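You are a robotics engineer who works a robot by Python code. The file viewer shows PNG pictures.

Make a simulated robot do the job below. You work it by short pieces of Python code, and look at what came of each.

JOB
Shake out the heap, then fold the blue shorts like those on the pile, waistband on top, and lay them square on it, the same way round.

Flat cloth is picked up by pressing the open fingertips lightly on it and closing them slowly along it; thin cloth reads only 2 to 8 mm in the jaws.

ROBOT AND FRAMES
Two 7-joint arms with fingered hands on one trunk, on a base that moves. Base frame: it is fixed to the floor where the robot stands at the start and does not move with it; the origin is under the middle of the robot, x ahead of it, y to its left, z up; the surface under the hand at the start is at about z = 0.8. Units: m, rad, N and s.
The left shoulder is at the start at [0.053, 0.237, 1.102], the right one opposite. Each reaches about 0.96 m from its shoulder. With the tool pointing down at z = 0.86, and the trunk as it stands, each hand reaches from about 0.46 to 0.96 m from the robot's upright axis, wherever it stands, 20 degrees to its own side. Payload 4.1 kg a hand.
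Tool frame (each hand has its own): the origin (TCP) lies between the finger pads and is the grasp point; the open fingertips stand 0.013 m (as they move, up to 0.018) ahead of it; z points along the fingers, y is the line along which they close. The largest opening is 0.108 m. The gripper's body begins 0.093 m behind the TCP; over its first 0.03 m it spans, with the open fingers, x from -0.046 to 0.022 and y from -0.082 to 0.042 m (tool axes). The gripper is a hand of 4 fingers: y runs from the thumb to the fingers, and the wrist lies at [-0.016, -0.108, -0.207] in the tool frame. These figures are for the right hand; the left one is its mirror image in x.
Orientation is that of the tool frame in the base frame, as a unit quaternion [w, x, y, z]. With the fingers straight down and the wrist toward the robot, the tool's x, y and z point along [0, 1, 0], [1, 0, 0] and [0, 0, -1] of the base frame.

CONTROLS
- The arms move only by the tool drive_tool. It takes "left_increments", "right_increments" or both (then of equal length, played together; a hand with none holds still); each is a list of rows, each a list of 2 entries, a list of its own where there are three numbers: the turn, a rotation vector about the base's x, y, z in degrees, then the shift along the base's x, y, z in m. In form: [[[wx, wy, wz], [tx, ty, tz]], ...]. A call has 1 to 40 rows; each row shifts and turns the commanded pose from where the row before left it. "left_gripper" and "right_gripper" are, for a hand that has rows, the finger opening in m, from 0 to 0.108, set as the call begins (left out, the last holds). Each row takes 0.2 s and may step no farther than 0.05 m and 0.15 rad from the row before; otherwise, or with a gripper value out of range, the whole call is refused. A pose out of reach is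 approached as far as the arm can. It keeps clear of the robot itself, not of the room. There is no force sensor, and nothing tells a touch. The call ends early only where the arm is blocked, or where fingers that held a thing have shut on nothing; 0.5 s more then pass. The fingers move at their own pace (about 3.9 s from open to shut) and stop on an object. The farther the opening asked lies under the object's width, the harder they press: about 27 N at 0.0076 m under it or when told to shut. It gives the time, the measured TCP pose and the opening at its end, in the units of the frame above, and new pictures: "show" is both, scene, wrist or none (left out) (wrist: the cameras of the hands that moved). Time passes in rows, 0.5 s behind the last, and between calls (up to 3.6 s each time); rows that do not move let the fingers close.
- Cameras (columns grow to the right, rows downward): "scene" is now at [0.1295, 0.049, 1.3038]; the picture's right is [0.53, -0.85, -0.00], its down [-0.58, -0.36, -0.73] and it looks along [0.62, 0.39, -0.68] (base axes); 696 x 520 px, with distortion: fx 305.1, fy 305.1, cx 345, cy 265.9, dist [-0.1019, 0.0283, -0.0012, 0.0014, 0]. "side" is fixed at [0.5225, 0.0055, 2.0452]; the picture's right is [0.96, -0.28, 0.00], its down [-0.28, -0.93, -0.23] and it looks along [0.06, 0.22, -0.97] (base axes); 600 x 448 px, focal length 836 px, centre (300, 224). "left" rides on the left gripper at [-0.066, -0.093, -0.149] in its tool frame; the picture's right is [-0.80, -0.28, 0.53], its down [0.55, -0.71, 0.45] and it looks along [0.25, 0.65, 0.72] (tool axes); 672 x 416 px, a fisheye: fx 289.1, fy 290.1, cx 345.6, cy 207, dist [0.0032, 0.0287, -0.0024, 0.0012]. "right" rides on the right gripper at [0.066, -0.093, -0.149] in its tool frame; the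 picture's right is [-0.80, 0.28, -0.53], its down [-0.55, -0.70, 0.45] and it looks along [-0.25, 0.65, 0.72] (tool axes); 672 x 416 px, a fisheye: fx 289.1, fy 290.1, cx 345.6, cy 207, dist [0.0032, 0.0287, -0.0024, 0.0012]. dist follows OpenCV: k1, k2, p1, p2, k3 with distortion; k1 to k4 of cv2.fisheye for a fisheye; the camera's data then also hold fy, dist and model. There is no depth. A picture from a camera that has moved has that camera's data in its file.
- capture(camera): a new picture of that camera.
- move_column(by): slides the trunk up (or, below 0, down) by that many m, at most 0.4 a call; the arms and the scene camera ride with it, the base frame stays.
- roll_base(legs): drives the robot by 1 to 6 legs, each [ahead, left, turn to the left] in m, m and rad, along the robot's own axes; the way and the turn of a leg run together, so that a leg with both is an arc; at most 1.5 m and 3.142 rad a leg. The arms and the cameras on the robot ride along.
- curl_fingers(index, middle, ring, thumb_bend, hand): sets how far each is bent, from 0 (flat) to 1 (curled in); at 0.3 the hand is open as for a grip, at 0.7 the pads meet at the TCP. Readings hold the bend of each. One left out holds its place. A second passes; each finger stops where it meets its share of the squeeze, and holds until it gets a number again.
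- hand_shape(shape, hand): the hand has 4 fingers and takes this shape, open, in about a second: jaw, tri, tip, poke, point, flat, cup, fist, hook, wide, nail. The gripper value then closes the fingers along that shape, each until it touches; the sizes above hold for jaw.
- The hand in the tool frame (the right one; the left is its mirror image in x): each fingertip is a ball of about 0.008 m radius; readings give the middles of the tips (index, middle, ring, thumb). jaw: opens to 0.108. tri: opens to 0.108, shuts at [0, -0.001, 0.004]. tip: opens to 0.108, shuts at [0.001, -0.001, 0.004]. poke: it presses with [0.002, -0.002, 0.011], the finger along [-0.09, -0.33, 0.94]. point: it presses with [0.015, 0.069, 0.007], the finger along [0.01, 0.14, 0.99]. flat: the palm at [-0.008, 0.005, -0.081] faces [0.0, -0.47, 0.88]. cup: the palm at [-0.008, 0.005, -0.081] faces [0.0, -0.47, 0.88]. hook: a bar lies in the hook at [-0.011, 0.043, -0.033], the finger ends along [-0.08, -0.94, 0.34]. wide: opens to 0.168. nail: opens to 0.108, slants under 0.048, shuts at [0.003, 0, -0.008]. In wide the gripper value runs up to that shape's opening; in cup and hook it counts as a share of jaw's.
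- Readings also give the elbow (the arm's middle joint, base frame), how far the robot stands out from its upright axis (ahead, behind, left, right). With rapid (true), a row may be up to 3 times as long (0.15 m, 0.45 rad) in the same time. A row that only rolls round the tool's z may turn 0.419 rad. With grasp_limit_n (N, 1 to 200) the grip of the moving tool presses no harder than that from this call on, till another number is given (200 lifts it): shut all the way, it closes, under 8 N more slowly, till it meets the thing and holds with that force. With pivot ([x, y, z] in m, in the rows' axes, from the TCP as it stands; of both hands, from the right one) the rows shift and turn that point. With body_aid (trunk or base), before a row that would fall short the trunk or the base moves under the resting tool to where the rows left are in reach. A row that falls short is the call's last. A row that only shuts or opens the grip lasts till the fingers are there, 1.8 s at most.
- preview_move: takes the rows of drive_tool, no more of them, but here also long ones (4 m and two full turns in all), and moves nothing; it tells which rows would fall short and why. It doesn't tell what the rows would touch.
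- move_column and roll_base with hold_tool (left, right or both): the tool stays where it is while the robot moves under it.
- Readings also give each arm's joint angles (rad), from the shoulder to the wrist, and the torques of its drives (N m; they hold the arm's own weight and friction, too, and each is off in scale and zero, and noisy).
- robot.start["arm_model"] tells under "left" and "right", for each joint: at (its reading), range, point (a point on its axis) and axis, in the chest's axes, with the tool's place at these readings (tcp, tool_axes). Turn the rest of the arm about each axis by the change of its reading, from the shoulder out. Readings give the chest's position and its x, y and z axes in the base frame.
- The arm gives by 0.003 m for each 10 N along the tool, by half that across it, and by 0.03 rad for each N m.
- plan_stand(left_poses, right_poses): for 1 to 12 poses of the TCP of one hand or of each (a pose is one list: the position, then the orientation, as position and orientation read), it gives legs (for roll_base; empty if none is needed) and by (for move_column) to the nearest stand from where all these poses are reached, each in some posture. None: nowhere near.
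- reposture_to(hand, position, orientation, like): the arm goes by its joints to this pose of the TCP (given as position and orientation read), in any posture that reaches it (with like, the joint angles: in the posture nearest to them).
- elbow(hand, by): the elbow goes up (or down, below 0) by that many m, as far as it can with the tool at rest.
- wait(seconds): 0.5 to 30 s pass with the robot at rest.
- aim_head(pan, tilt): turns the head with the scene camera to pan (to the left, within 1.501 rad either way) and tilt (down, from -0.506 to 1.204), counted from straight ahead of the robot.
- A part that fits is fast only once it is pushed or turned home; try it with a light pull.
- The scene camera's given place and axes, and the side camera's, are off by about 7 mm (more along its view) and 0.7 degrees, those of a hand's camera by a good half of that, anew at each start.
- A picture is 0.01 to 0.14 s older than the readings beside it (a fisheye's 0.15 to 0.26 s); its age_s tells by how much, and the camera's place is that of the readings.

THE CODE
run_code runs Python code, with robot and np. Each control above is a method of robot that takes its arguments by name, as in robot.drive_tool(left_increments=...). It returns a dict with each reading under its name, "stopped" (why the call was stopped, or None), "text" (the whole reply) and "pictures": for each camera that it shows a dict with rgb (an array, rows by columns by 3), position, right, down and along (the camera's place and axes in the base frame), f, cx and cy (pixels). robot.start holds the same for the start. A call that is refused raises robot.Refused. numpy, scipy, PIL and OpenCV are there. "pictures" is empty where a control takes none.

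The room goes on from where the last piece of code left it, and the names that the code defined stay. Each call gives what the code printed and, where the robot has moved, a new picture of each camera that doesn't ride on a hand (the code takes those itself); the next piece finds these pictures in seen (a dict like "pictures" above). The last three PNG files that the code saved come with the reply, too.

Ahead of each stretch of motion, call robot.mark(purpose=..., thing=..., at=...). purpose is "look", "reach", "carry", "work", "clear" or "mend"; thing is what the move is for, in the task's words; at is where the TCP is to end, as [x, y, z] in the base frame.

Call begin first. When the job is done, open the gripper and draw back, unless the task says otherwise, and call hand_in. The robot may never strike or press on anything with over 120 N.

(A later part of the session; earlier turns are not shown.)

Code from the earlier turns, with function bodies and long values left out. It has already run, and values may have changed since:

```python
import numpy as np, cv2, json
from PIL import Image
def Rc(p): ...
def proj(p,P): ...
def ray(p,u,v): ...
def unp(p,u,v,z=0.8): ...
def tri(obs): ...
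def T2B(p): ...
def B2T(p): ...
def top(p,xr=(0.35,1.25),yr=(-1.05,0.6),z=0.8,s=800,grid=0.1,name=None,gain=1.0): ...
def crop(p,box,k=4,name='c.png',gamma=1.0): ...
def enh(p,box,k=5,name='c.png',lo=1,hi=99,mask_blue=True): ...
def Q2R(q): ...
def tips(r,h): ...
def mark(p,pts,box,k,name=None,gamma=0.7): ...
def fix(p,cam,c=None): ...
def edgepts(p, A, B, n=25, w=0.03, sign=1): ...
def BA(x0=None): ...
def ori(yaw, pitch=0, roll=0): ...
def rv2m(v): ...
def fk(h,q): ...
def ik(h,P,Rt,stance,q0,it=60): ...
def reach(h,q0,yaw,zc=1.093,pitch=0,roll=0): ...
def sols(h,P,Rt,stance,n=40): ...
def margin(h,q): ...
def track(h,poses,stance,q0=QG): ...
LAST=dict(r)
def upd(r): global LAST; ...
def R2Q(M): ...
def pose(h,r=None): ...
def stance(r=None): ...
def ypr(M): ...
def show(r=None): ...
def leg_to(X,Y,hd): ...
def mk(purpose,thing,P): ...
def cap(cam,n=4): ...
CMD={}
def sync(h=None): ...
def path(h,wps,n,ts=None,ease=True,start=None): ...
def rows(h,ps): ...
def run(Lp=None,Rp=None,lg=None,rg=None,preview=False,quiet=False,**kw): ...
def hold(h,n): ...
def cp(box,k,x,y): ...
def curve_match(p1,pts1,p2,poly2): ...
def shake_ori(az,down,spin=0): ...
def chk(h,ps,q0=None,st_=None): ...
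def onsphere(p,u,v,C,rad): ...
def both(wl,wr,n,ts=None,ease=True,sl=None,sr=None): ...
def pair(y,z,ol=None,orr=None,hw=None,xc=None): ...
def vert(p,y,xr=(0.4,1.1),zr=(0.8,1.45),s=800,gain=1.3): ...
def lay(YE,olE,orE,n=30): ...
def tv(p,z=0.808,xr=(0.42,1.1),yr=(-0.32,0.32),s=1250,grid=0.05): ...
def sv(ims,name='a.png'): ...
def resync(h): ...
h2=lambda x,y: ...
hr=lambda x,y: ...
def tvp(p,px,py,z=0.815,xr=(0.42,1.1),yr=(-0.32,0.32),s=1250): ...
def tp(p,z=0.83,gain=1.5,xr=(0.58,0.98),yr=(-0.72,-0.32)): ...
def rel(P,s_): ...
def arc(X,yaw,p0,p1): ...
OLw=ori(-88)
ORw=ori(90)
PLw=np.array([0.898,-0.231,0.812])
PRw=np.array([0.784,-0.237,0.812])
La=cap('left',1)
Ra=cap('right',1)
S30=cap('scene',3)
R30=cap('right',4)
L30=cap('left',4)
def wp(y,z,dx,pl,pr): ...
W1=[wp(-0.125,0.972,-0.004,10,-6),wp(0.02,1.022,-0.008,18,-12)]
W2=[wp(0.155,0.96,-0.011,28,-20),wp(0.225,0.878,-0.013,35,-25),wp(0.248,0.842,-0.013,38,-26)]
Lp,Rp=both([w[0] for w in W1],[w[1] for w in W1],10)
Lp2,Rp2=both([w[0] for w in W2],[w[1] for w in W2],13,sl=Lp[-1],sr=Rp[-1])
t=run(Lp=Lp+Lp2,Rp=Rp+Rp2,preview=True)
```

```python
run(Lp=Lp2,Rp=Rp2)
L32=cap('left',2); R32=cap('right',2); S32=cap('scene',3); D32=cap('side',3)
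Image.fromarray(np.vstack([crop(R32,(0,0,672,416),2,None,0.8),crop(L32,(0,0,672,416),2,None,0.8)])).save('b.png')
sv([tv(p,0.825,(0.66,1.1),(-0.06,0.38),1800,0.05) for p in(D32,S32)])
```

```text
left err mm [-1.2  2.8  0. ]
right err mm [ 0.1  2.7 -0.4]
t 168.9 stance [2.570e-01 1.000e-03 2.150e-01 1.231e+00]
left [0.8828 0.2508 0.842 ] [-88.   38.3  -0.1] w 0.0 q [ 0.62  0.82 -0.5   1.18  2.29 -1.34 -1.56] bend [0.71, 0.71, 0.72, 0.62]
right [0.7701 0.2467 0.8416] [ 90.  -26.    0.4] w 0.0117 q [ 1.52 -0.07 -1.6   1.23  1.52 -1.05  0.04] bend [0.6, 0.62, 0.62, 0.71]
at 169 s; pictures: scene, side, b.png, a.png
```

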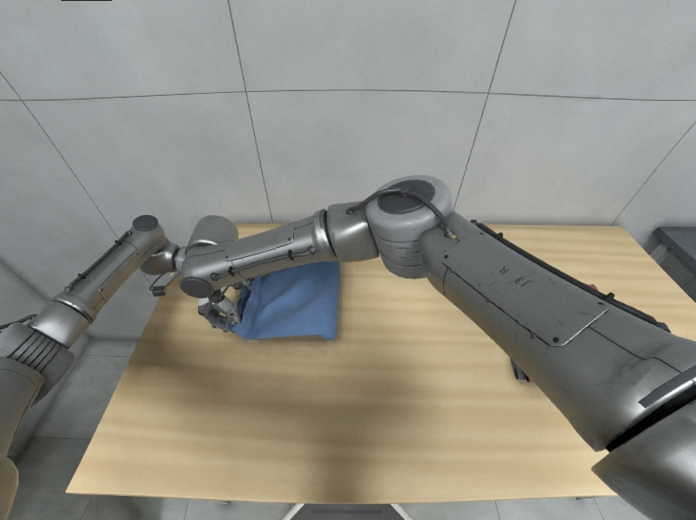

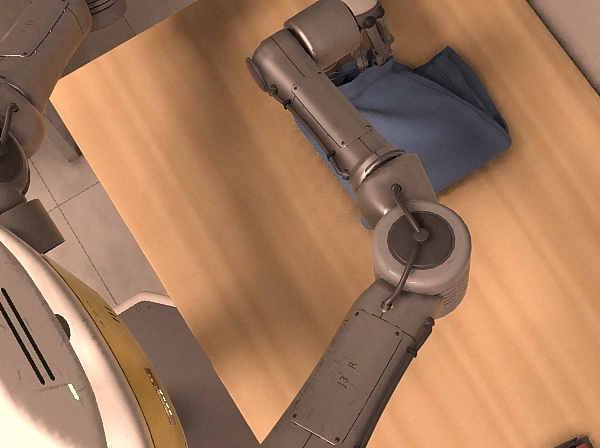

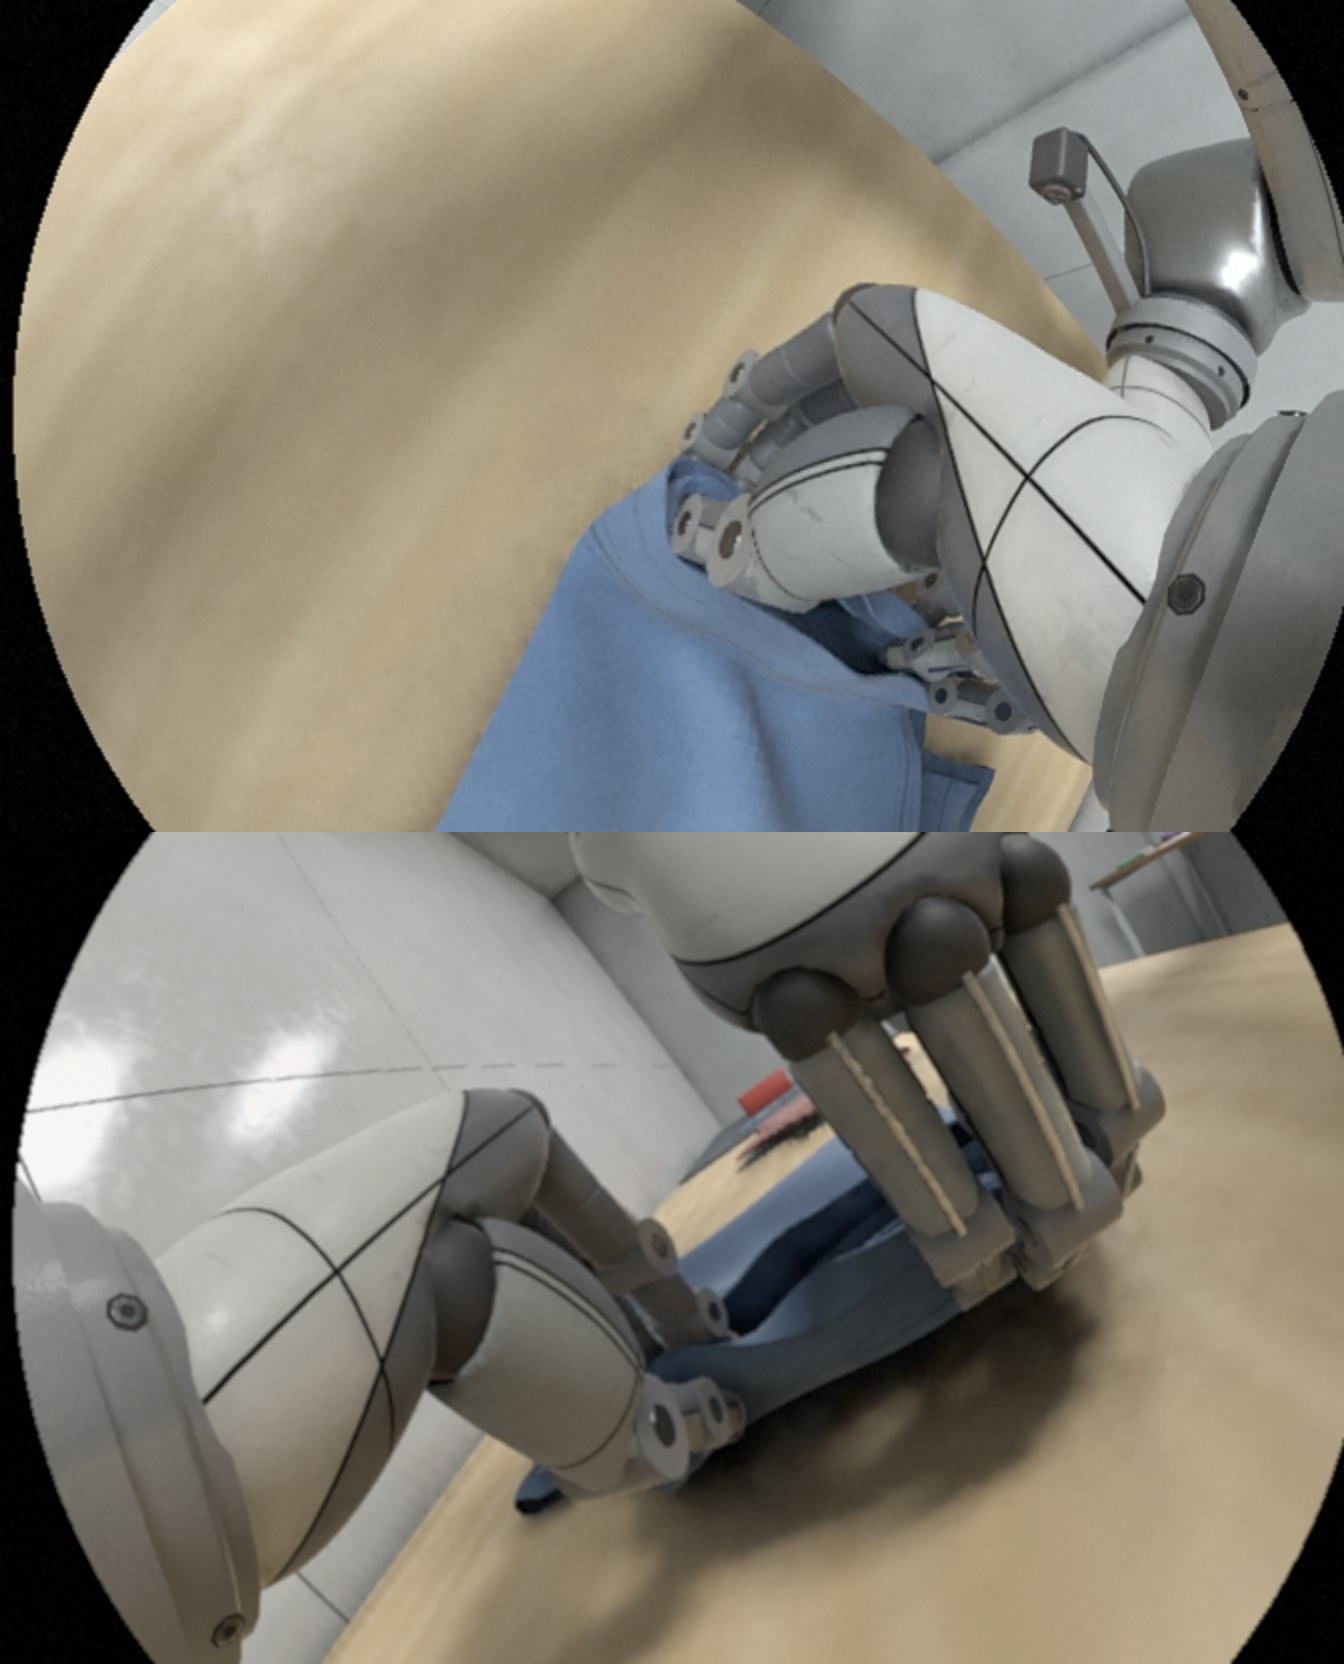

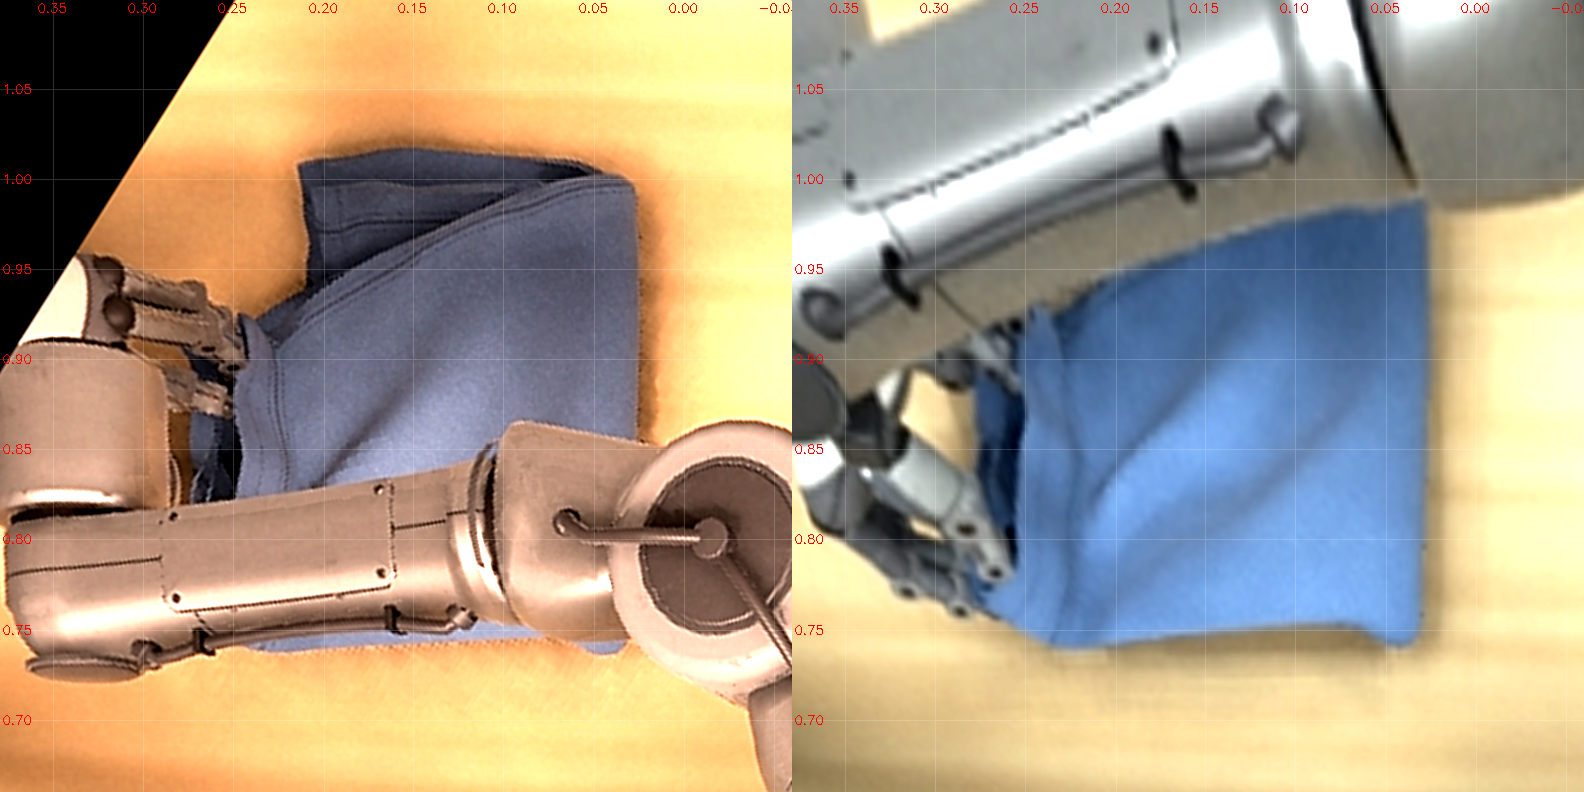

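```python
pl_,ml_=CMD['left']; pr_,mr_=CMD['right']
Lp,Rp=both([(pl_+[0.002,0.009,-0.006],ml_)],[(pr_+[0,0.009,-0.007],mr_)],2)
run(Lp=Lp,Rp=Rp,quiet=True)
pl_,ml_=CMD['left']; pr_,mr_=CMD['right']
mk('clear','blue shorts',pl_+[0,0.05,0.11])
Lp=hold('left',4)+path('left',[(pl_+[0,0.035,0.014],ml_),(pl_+[0,0.055,0.05],ori(-88,32)),(pl_+[0,0.05,0.11],ori(-88,22))],9,ts=[0.4,0.7,1])
Rp=hold('right',4)+path('right',[(pr_+[0,0.035,0.018],mr_),(pr_+[0,0.05,0.055],ori(90,-18)),(pr_+[0,0.04,0.11],ori(90,-8))],9,ts=[0.4,0.7,1])
t=run(Lp=Lp,Rp=Rp,preview=True)
if 'every row is in reach' in t: run(Lp=Lp,Rp=Rp,lg=0.03,rg=0.034)
L33=cap('left',2); R33=cap('right',2); S33=cap('scene',3); D33=cap('side',3)
Image.fromarray(np.vstack([crop(R33,(0,0,672,416),2,None,0.8),crop(L33,(0,0,672,416),2,None,0.8)])).save('b.png')
sv([tv(p,0.825,(0.66,1.1),(-0.06,0.38),1800,0.05) for p in(D33,S33)])
```

```text
left_increments max step 0.021 max turn 0.071 n 13
right_increments max step 0.02 max turn 0.071 n 13
every row is in reach
left err mm [-0.2  2.5  0.1]
right err mm [ 1.6 -0.1 -0.4]
t 174.9 stance [2.570e-01 1.000e-03 2.150e-01 1.232e+00]
left [0.8858 0.3095 0.9461] [-88.2  22.2   0.1] w 0.0318 q [ 0.74  1.08 -0.58  1.44  2.22 -1.3  -1.27] bend [0.59, 0.6, 0.59, 0.58]
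right [0.7716 0.2929 0.9446] [90.  -8.   0.2] w 0.0342 q [ 1.58  0.08 -1.45  1.44  1.48 -0.88  0.12] bend [0.57, 0.57, 0.57, 0.57]
at 175 s; pictures: scene, side, b.png, a.png
```

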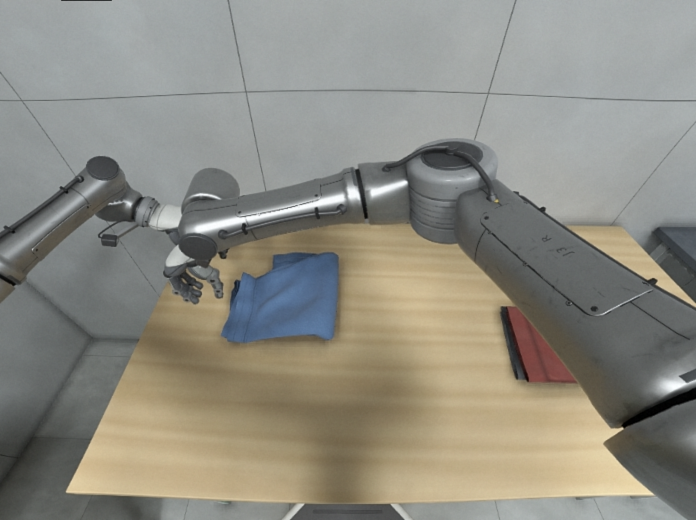

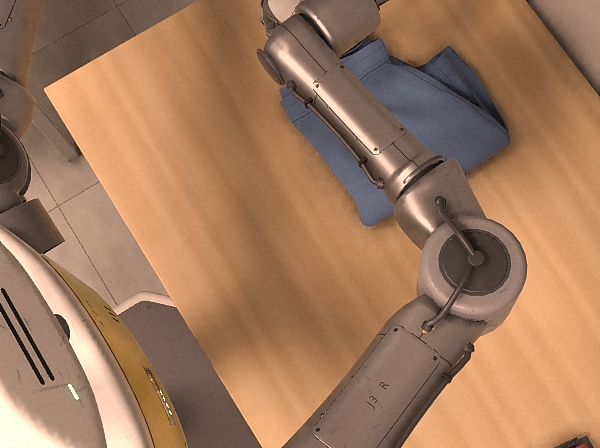

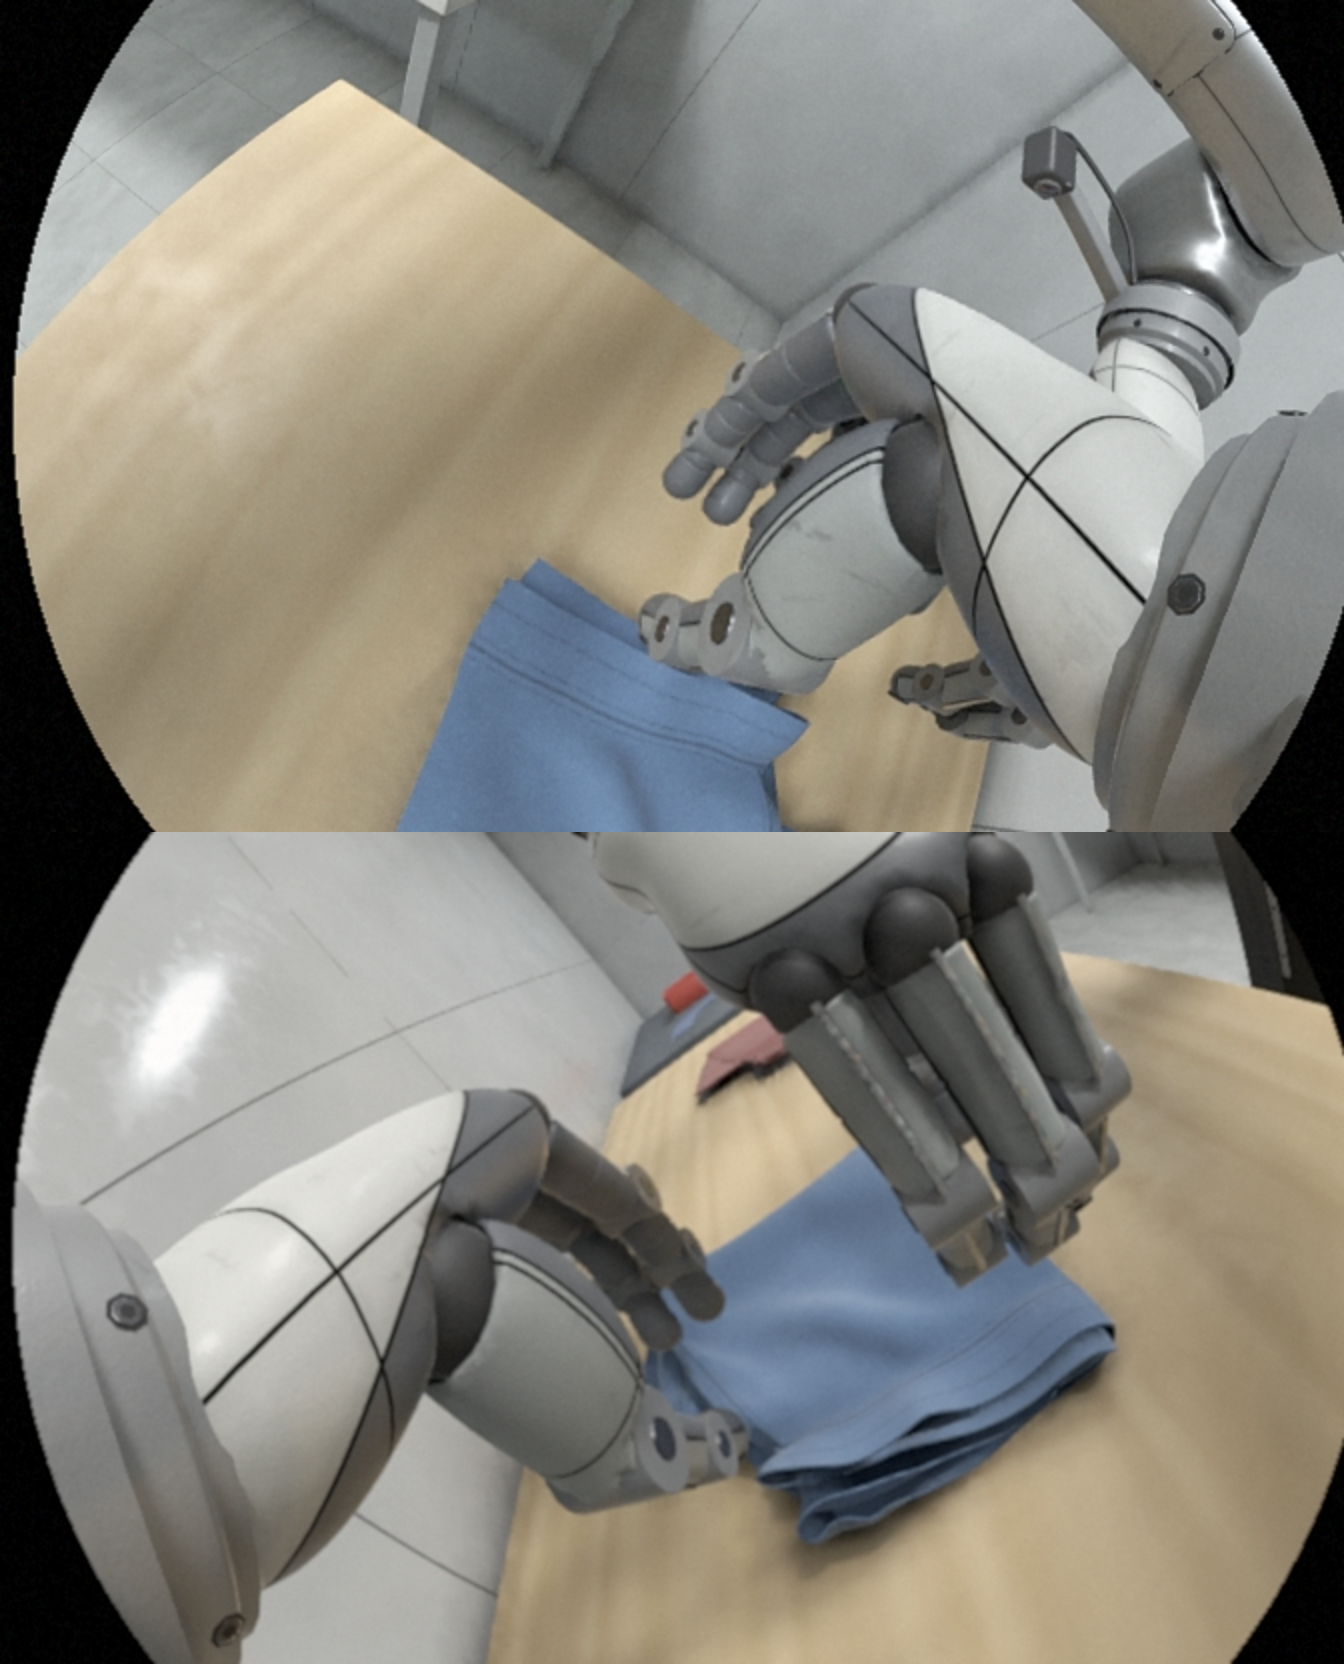

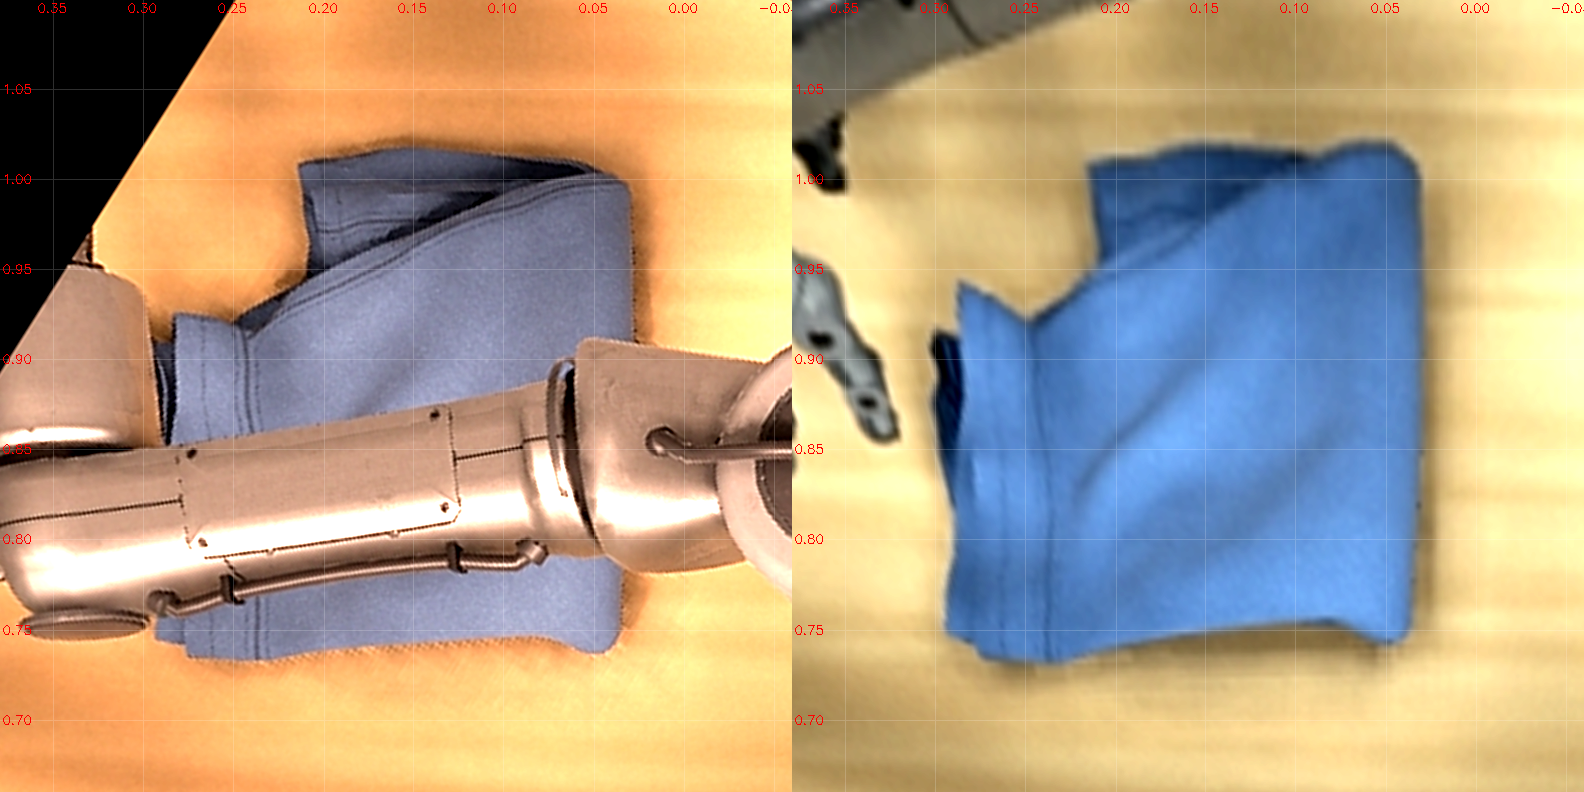

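```python
resync('left'); resync('right')
GL=np.array([0.957,0.051,0.818]); OGL=ori(-91,-10); GR=np.array([0.786,0.055,0.8165]); OGR=ori(89,10)
mk('reach','blue shorts, folded edge',GL)
Lp,Rp=both([((0.935,0.13,0.94),ori(-90,2)),(GL+[0,-0.004,0.065],OGL)],[((0.782,0.12,0.94),ori(89,4)),(GR+[0,-0.004,0.065],OGR)],10,ts=[0.62,1])
t=run(Lp=Lp,Rp=Rp,preview=True)
if 'every row is in reach' in t: run(Lp=Lp,Rp=Rp,lg=0.06,rg=0.06)
L34=cap('left',2); R34=cap('right',2); S34=cap('scene',3); D34=cap('side',3)
Image.fromarray(np.vstack([crop(R34,(0,0,672,416),2,None,0.8),crop(L34,(0,0,672,416),2,None,0.8)])).save('b.png')
sv([tv(p,0.825,(0.66,1.1),(-0.06,0.38),1800,0.05) for p in(D34,S34)])
```

```text
left_increments max step 0.036 max turn 0.072 n 10
right_increments max step 0.033 max turn 0.043 n 10
every row is in reach
left err mm [ 0.1 -2.  -0.4]
right err mm [-0.8  1.2  0.3]
t 178.0 stance [2.570e-01 1.000e-03 2.150e-01 1.231e+00]
left [0.9571 0.045  0.8826] [-91.2  -9.9  -0.3] w 0.0582 q [ 1.18  0.53 -1.1   1.32  1.57 -1.19 -0.69] bend [0.48, 0.48, 0.48, 0.5]
right [0.7852 0.0522 0.8818] [89.   9.9 -0. ] w 0.0579 q [ 1.2   0.74 -1.5   1.99  1.27 -0.51 -0.05] bend [0.48, 0.48, 0.48, 0.49]
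at 178 s; pictures: scene, side, b.png, a.png
```

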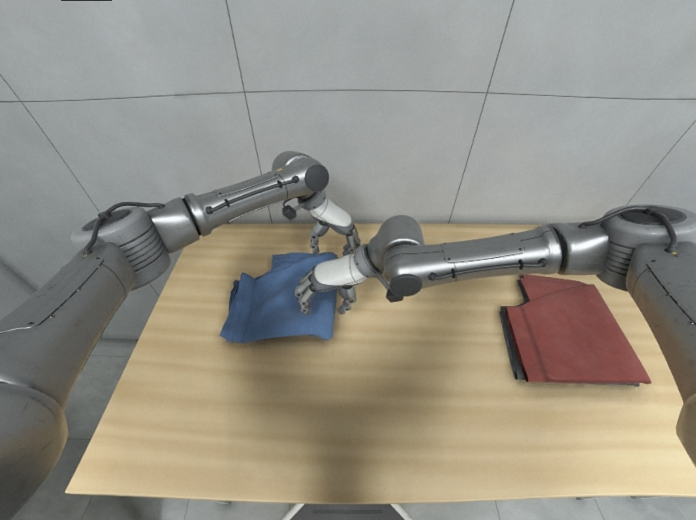

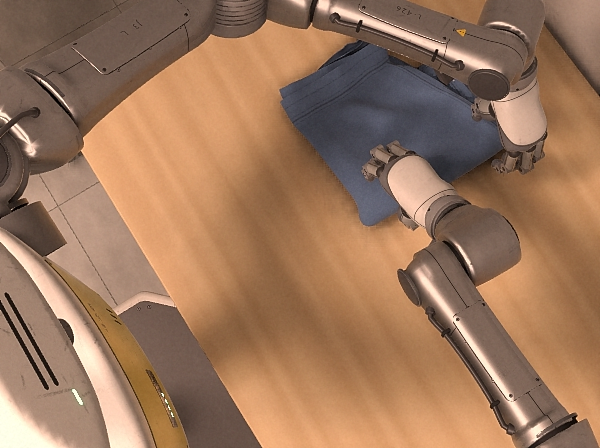

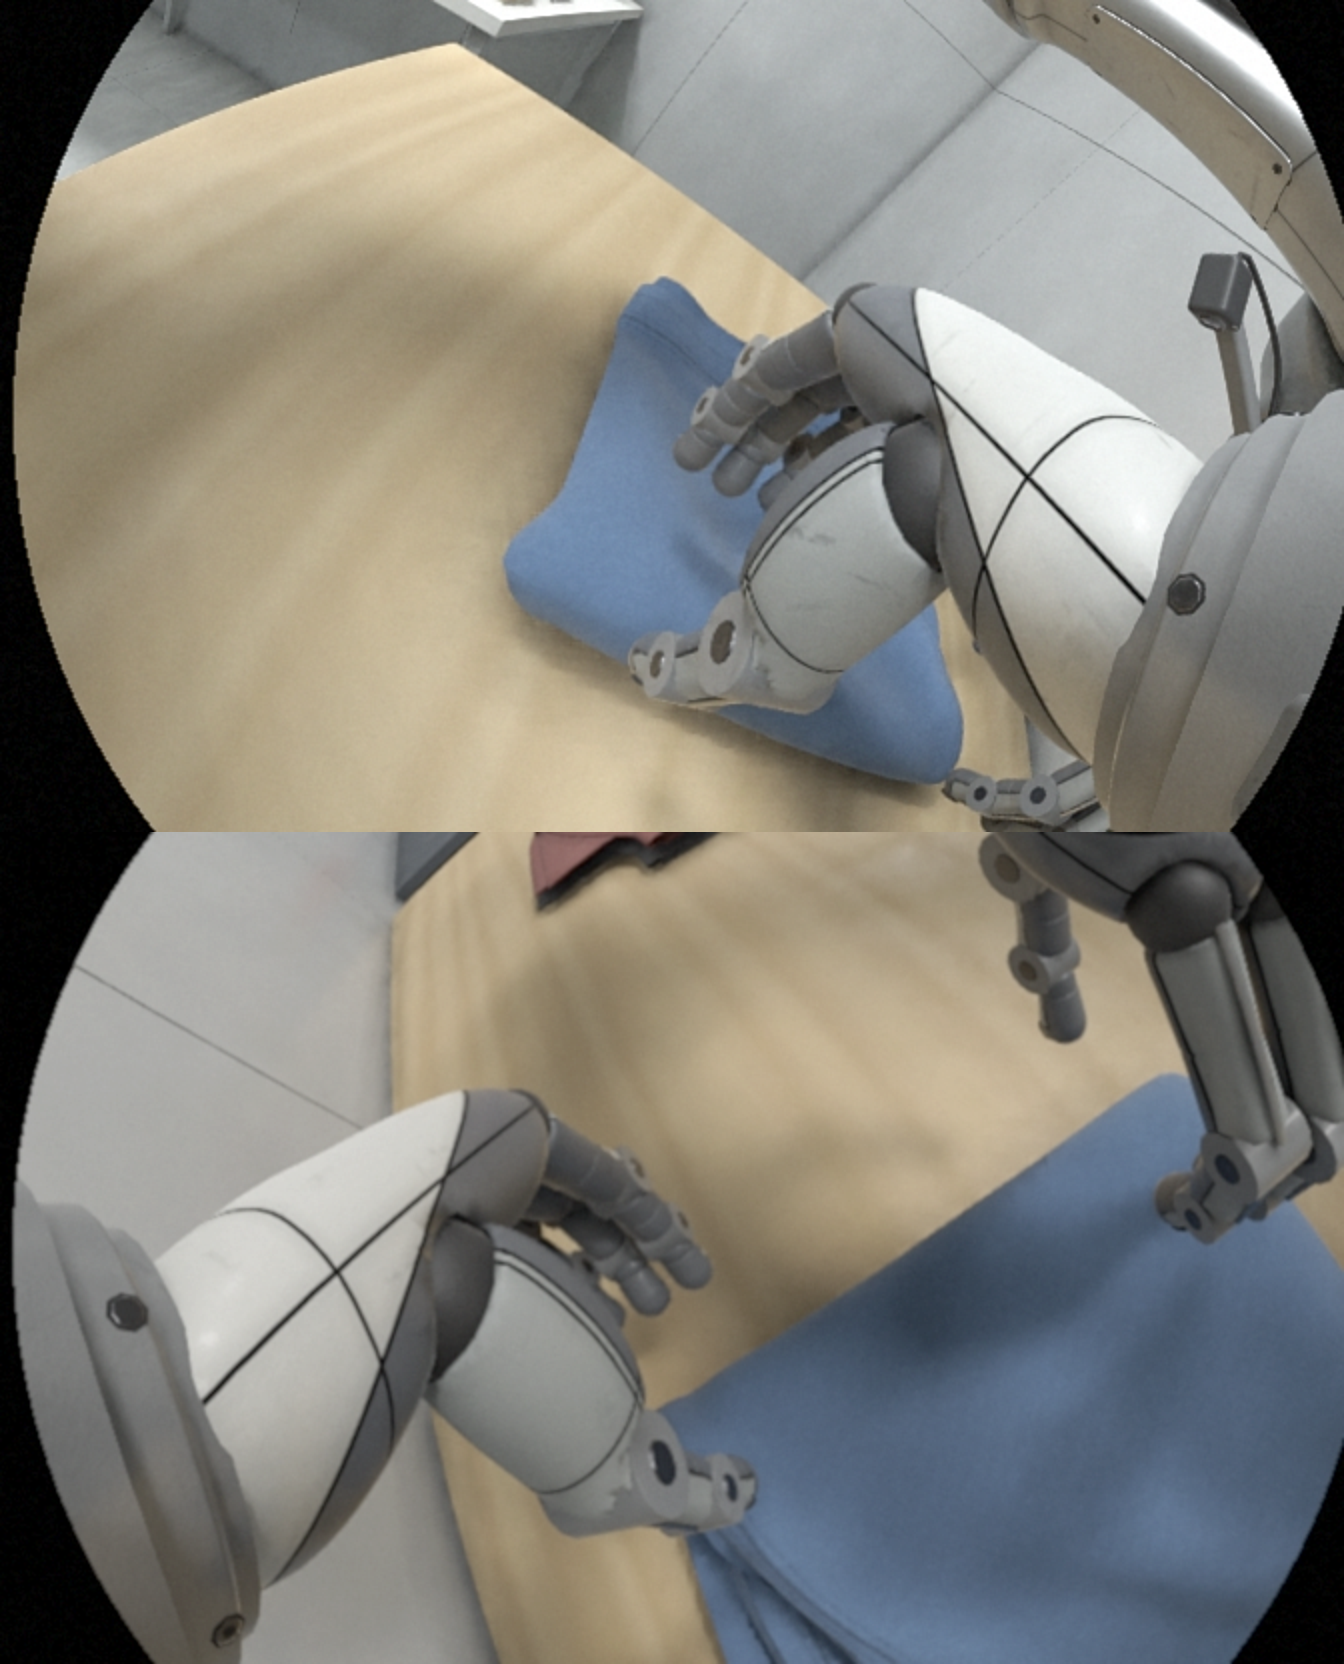

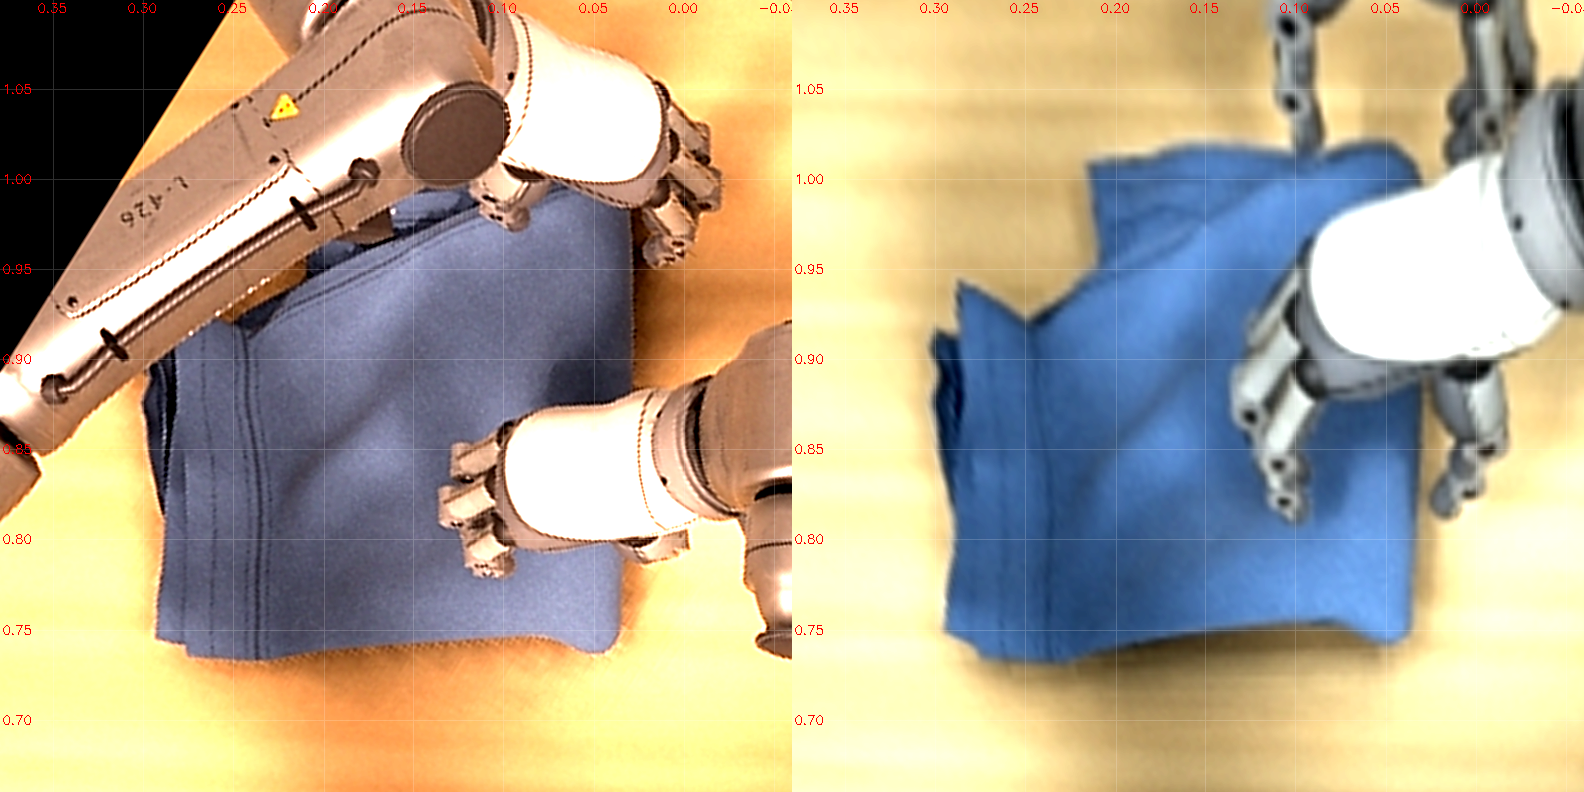

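```python
resync('left'); resync('right')
GL=np.array([0.956,0.049,0.818]); GR=np.array([0.786,0.054,0.8165])
Lp,Rp=both([(GL+[0,-0.003,0.02],OGL),(GL,OGL)],[(GR+[0,-0.003,0.02],OGR),(GR,OGR)],5)
run(Lp=Lp,Rp=Rp)
La=cap('left',1); Ra=cap('right',1)
Lp,Rp=both([(GL+[0,0.003,-0.003],OGL)],[(GR+[0,0.003,-0.003],OGR)],9,ease=False)
run(Lp=Lp,Rp=Rp,lg=0.0,rg=0.0); print(LAST['left_fingertips'],LAST['right_fingertips'])
mk('carry','folded blue shorts',(0.85,-0.63,0.865))
Lp,Rp=both([(GL+[0,0.004,0.02],OGL),(GL+[0,0.015,0.08],ori(-91,-12))],[(GR+[0,0.004,0.02],OGR),(GR+[0,0.015,0.08],ori(89,12))],5,ts=[0.35,1])
run(Lp=Lp,Rp=Rp)
L35=cap('left',2); R35=cap('right',2); S35=cap('scene',3); D35=cap('side',3)
Image.fromarray(np.vstack([crop(R35,(0,0,672,416),2,None,0.8),crop(L35,(0,0,672,416),2,None,0.8)])).save('b.png')
sv([crop(La,(270,170,470,390),4,None,0.8),crop(Ra,(240,170,440,390),4,None,0.8)])
enh(S35,(210,220,380,360),7,'c.png')
```

```text
left err mm [ 0.  -0.7  1.3]
right err mm [ 0.  -0.1  3.4]
t 179.5 stance [2.570e-01 1.000e-03 2.150e-01 1.232e+00]
left [0.956  0.0483 0.8193] [-91.2  -9.9  -0.3] w 0.0582 q [ 1.11  0.47 -1.12  1.21  1.53 -1.13 -0.78] bend [0.48, 0.48, 0.48, 0.5]
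right [0.786  0.0539 0.8199] [88.9 10.  -0.2] w 0.06 q [ 1.11  0.68 -1.54  1.88  1.23 -0.45 -0.12] bend [0.47, 0.48, 0.48, 0.48]
left err mm [-0.5 -2.   3.9]
right err mm [ 0.1 -0.5  6.9]
t 184.4 stance [2.570e-01 1.000e-03 2.150e-01 1.231e+00]
left [0.9555 0.05   0.8189] [-91.1 -10.   -0.2] w 0.0 q [ 1.11  0.47 -1.12  1.22  1.53 -1.13 -0.78] bend [0.69, 0.7, 0.71, 0.65]
right [0.7861 0.0565 0.8204] [89.1 10.3 -0.3] w 0.0054 q [ 1.11  0.68 -1.54  1.88  1.24 -0.45 -0.13] bend [0.67, 0.69, 0.69, 0.67]
[[-0.0103, 0.0029, 0.0047], [0.0115, 0.0038, 0.0057], [0.0279, 0.002, 0.0003], [0.0002, -0.0172, 0.0037]] [[0.0069, 0.0107, 0.0055], [-0.0102, 0.0098, 0.0031], [-0.0281, 0.0099, -0.0001], [0.0008, -0.0117, 0.0015]]
left err mm [-0.4  0.3  0.4]
right err mm [-0.3 -0.2  0.9]
t 185.9 stance [2.570e-01 1.000e-03 2.150e-01 1.232e+00]
left [0.9556 0.0643 0.8984] [-91.1 -11.7   0.1] w 0.0 q [ 1.19  0.58 -1.1   1.37  1.56 -1.23 -0.67] bend [0.7, 0.71, 0.71, 0.65]
right [0.7857 0.0688 0.8974] [89.1 11.9 -0.1] w 0.0036 q [ 1.21  0.73 -1.48  1.99  1.28 -0.49 -0.04] bend [0.67, 0.68, 0.69, 0.67]
at 186 s; pictures: scene, side, b.png, a.png, c.png
```

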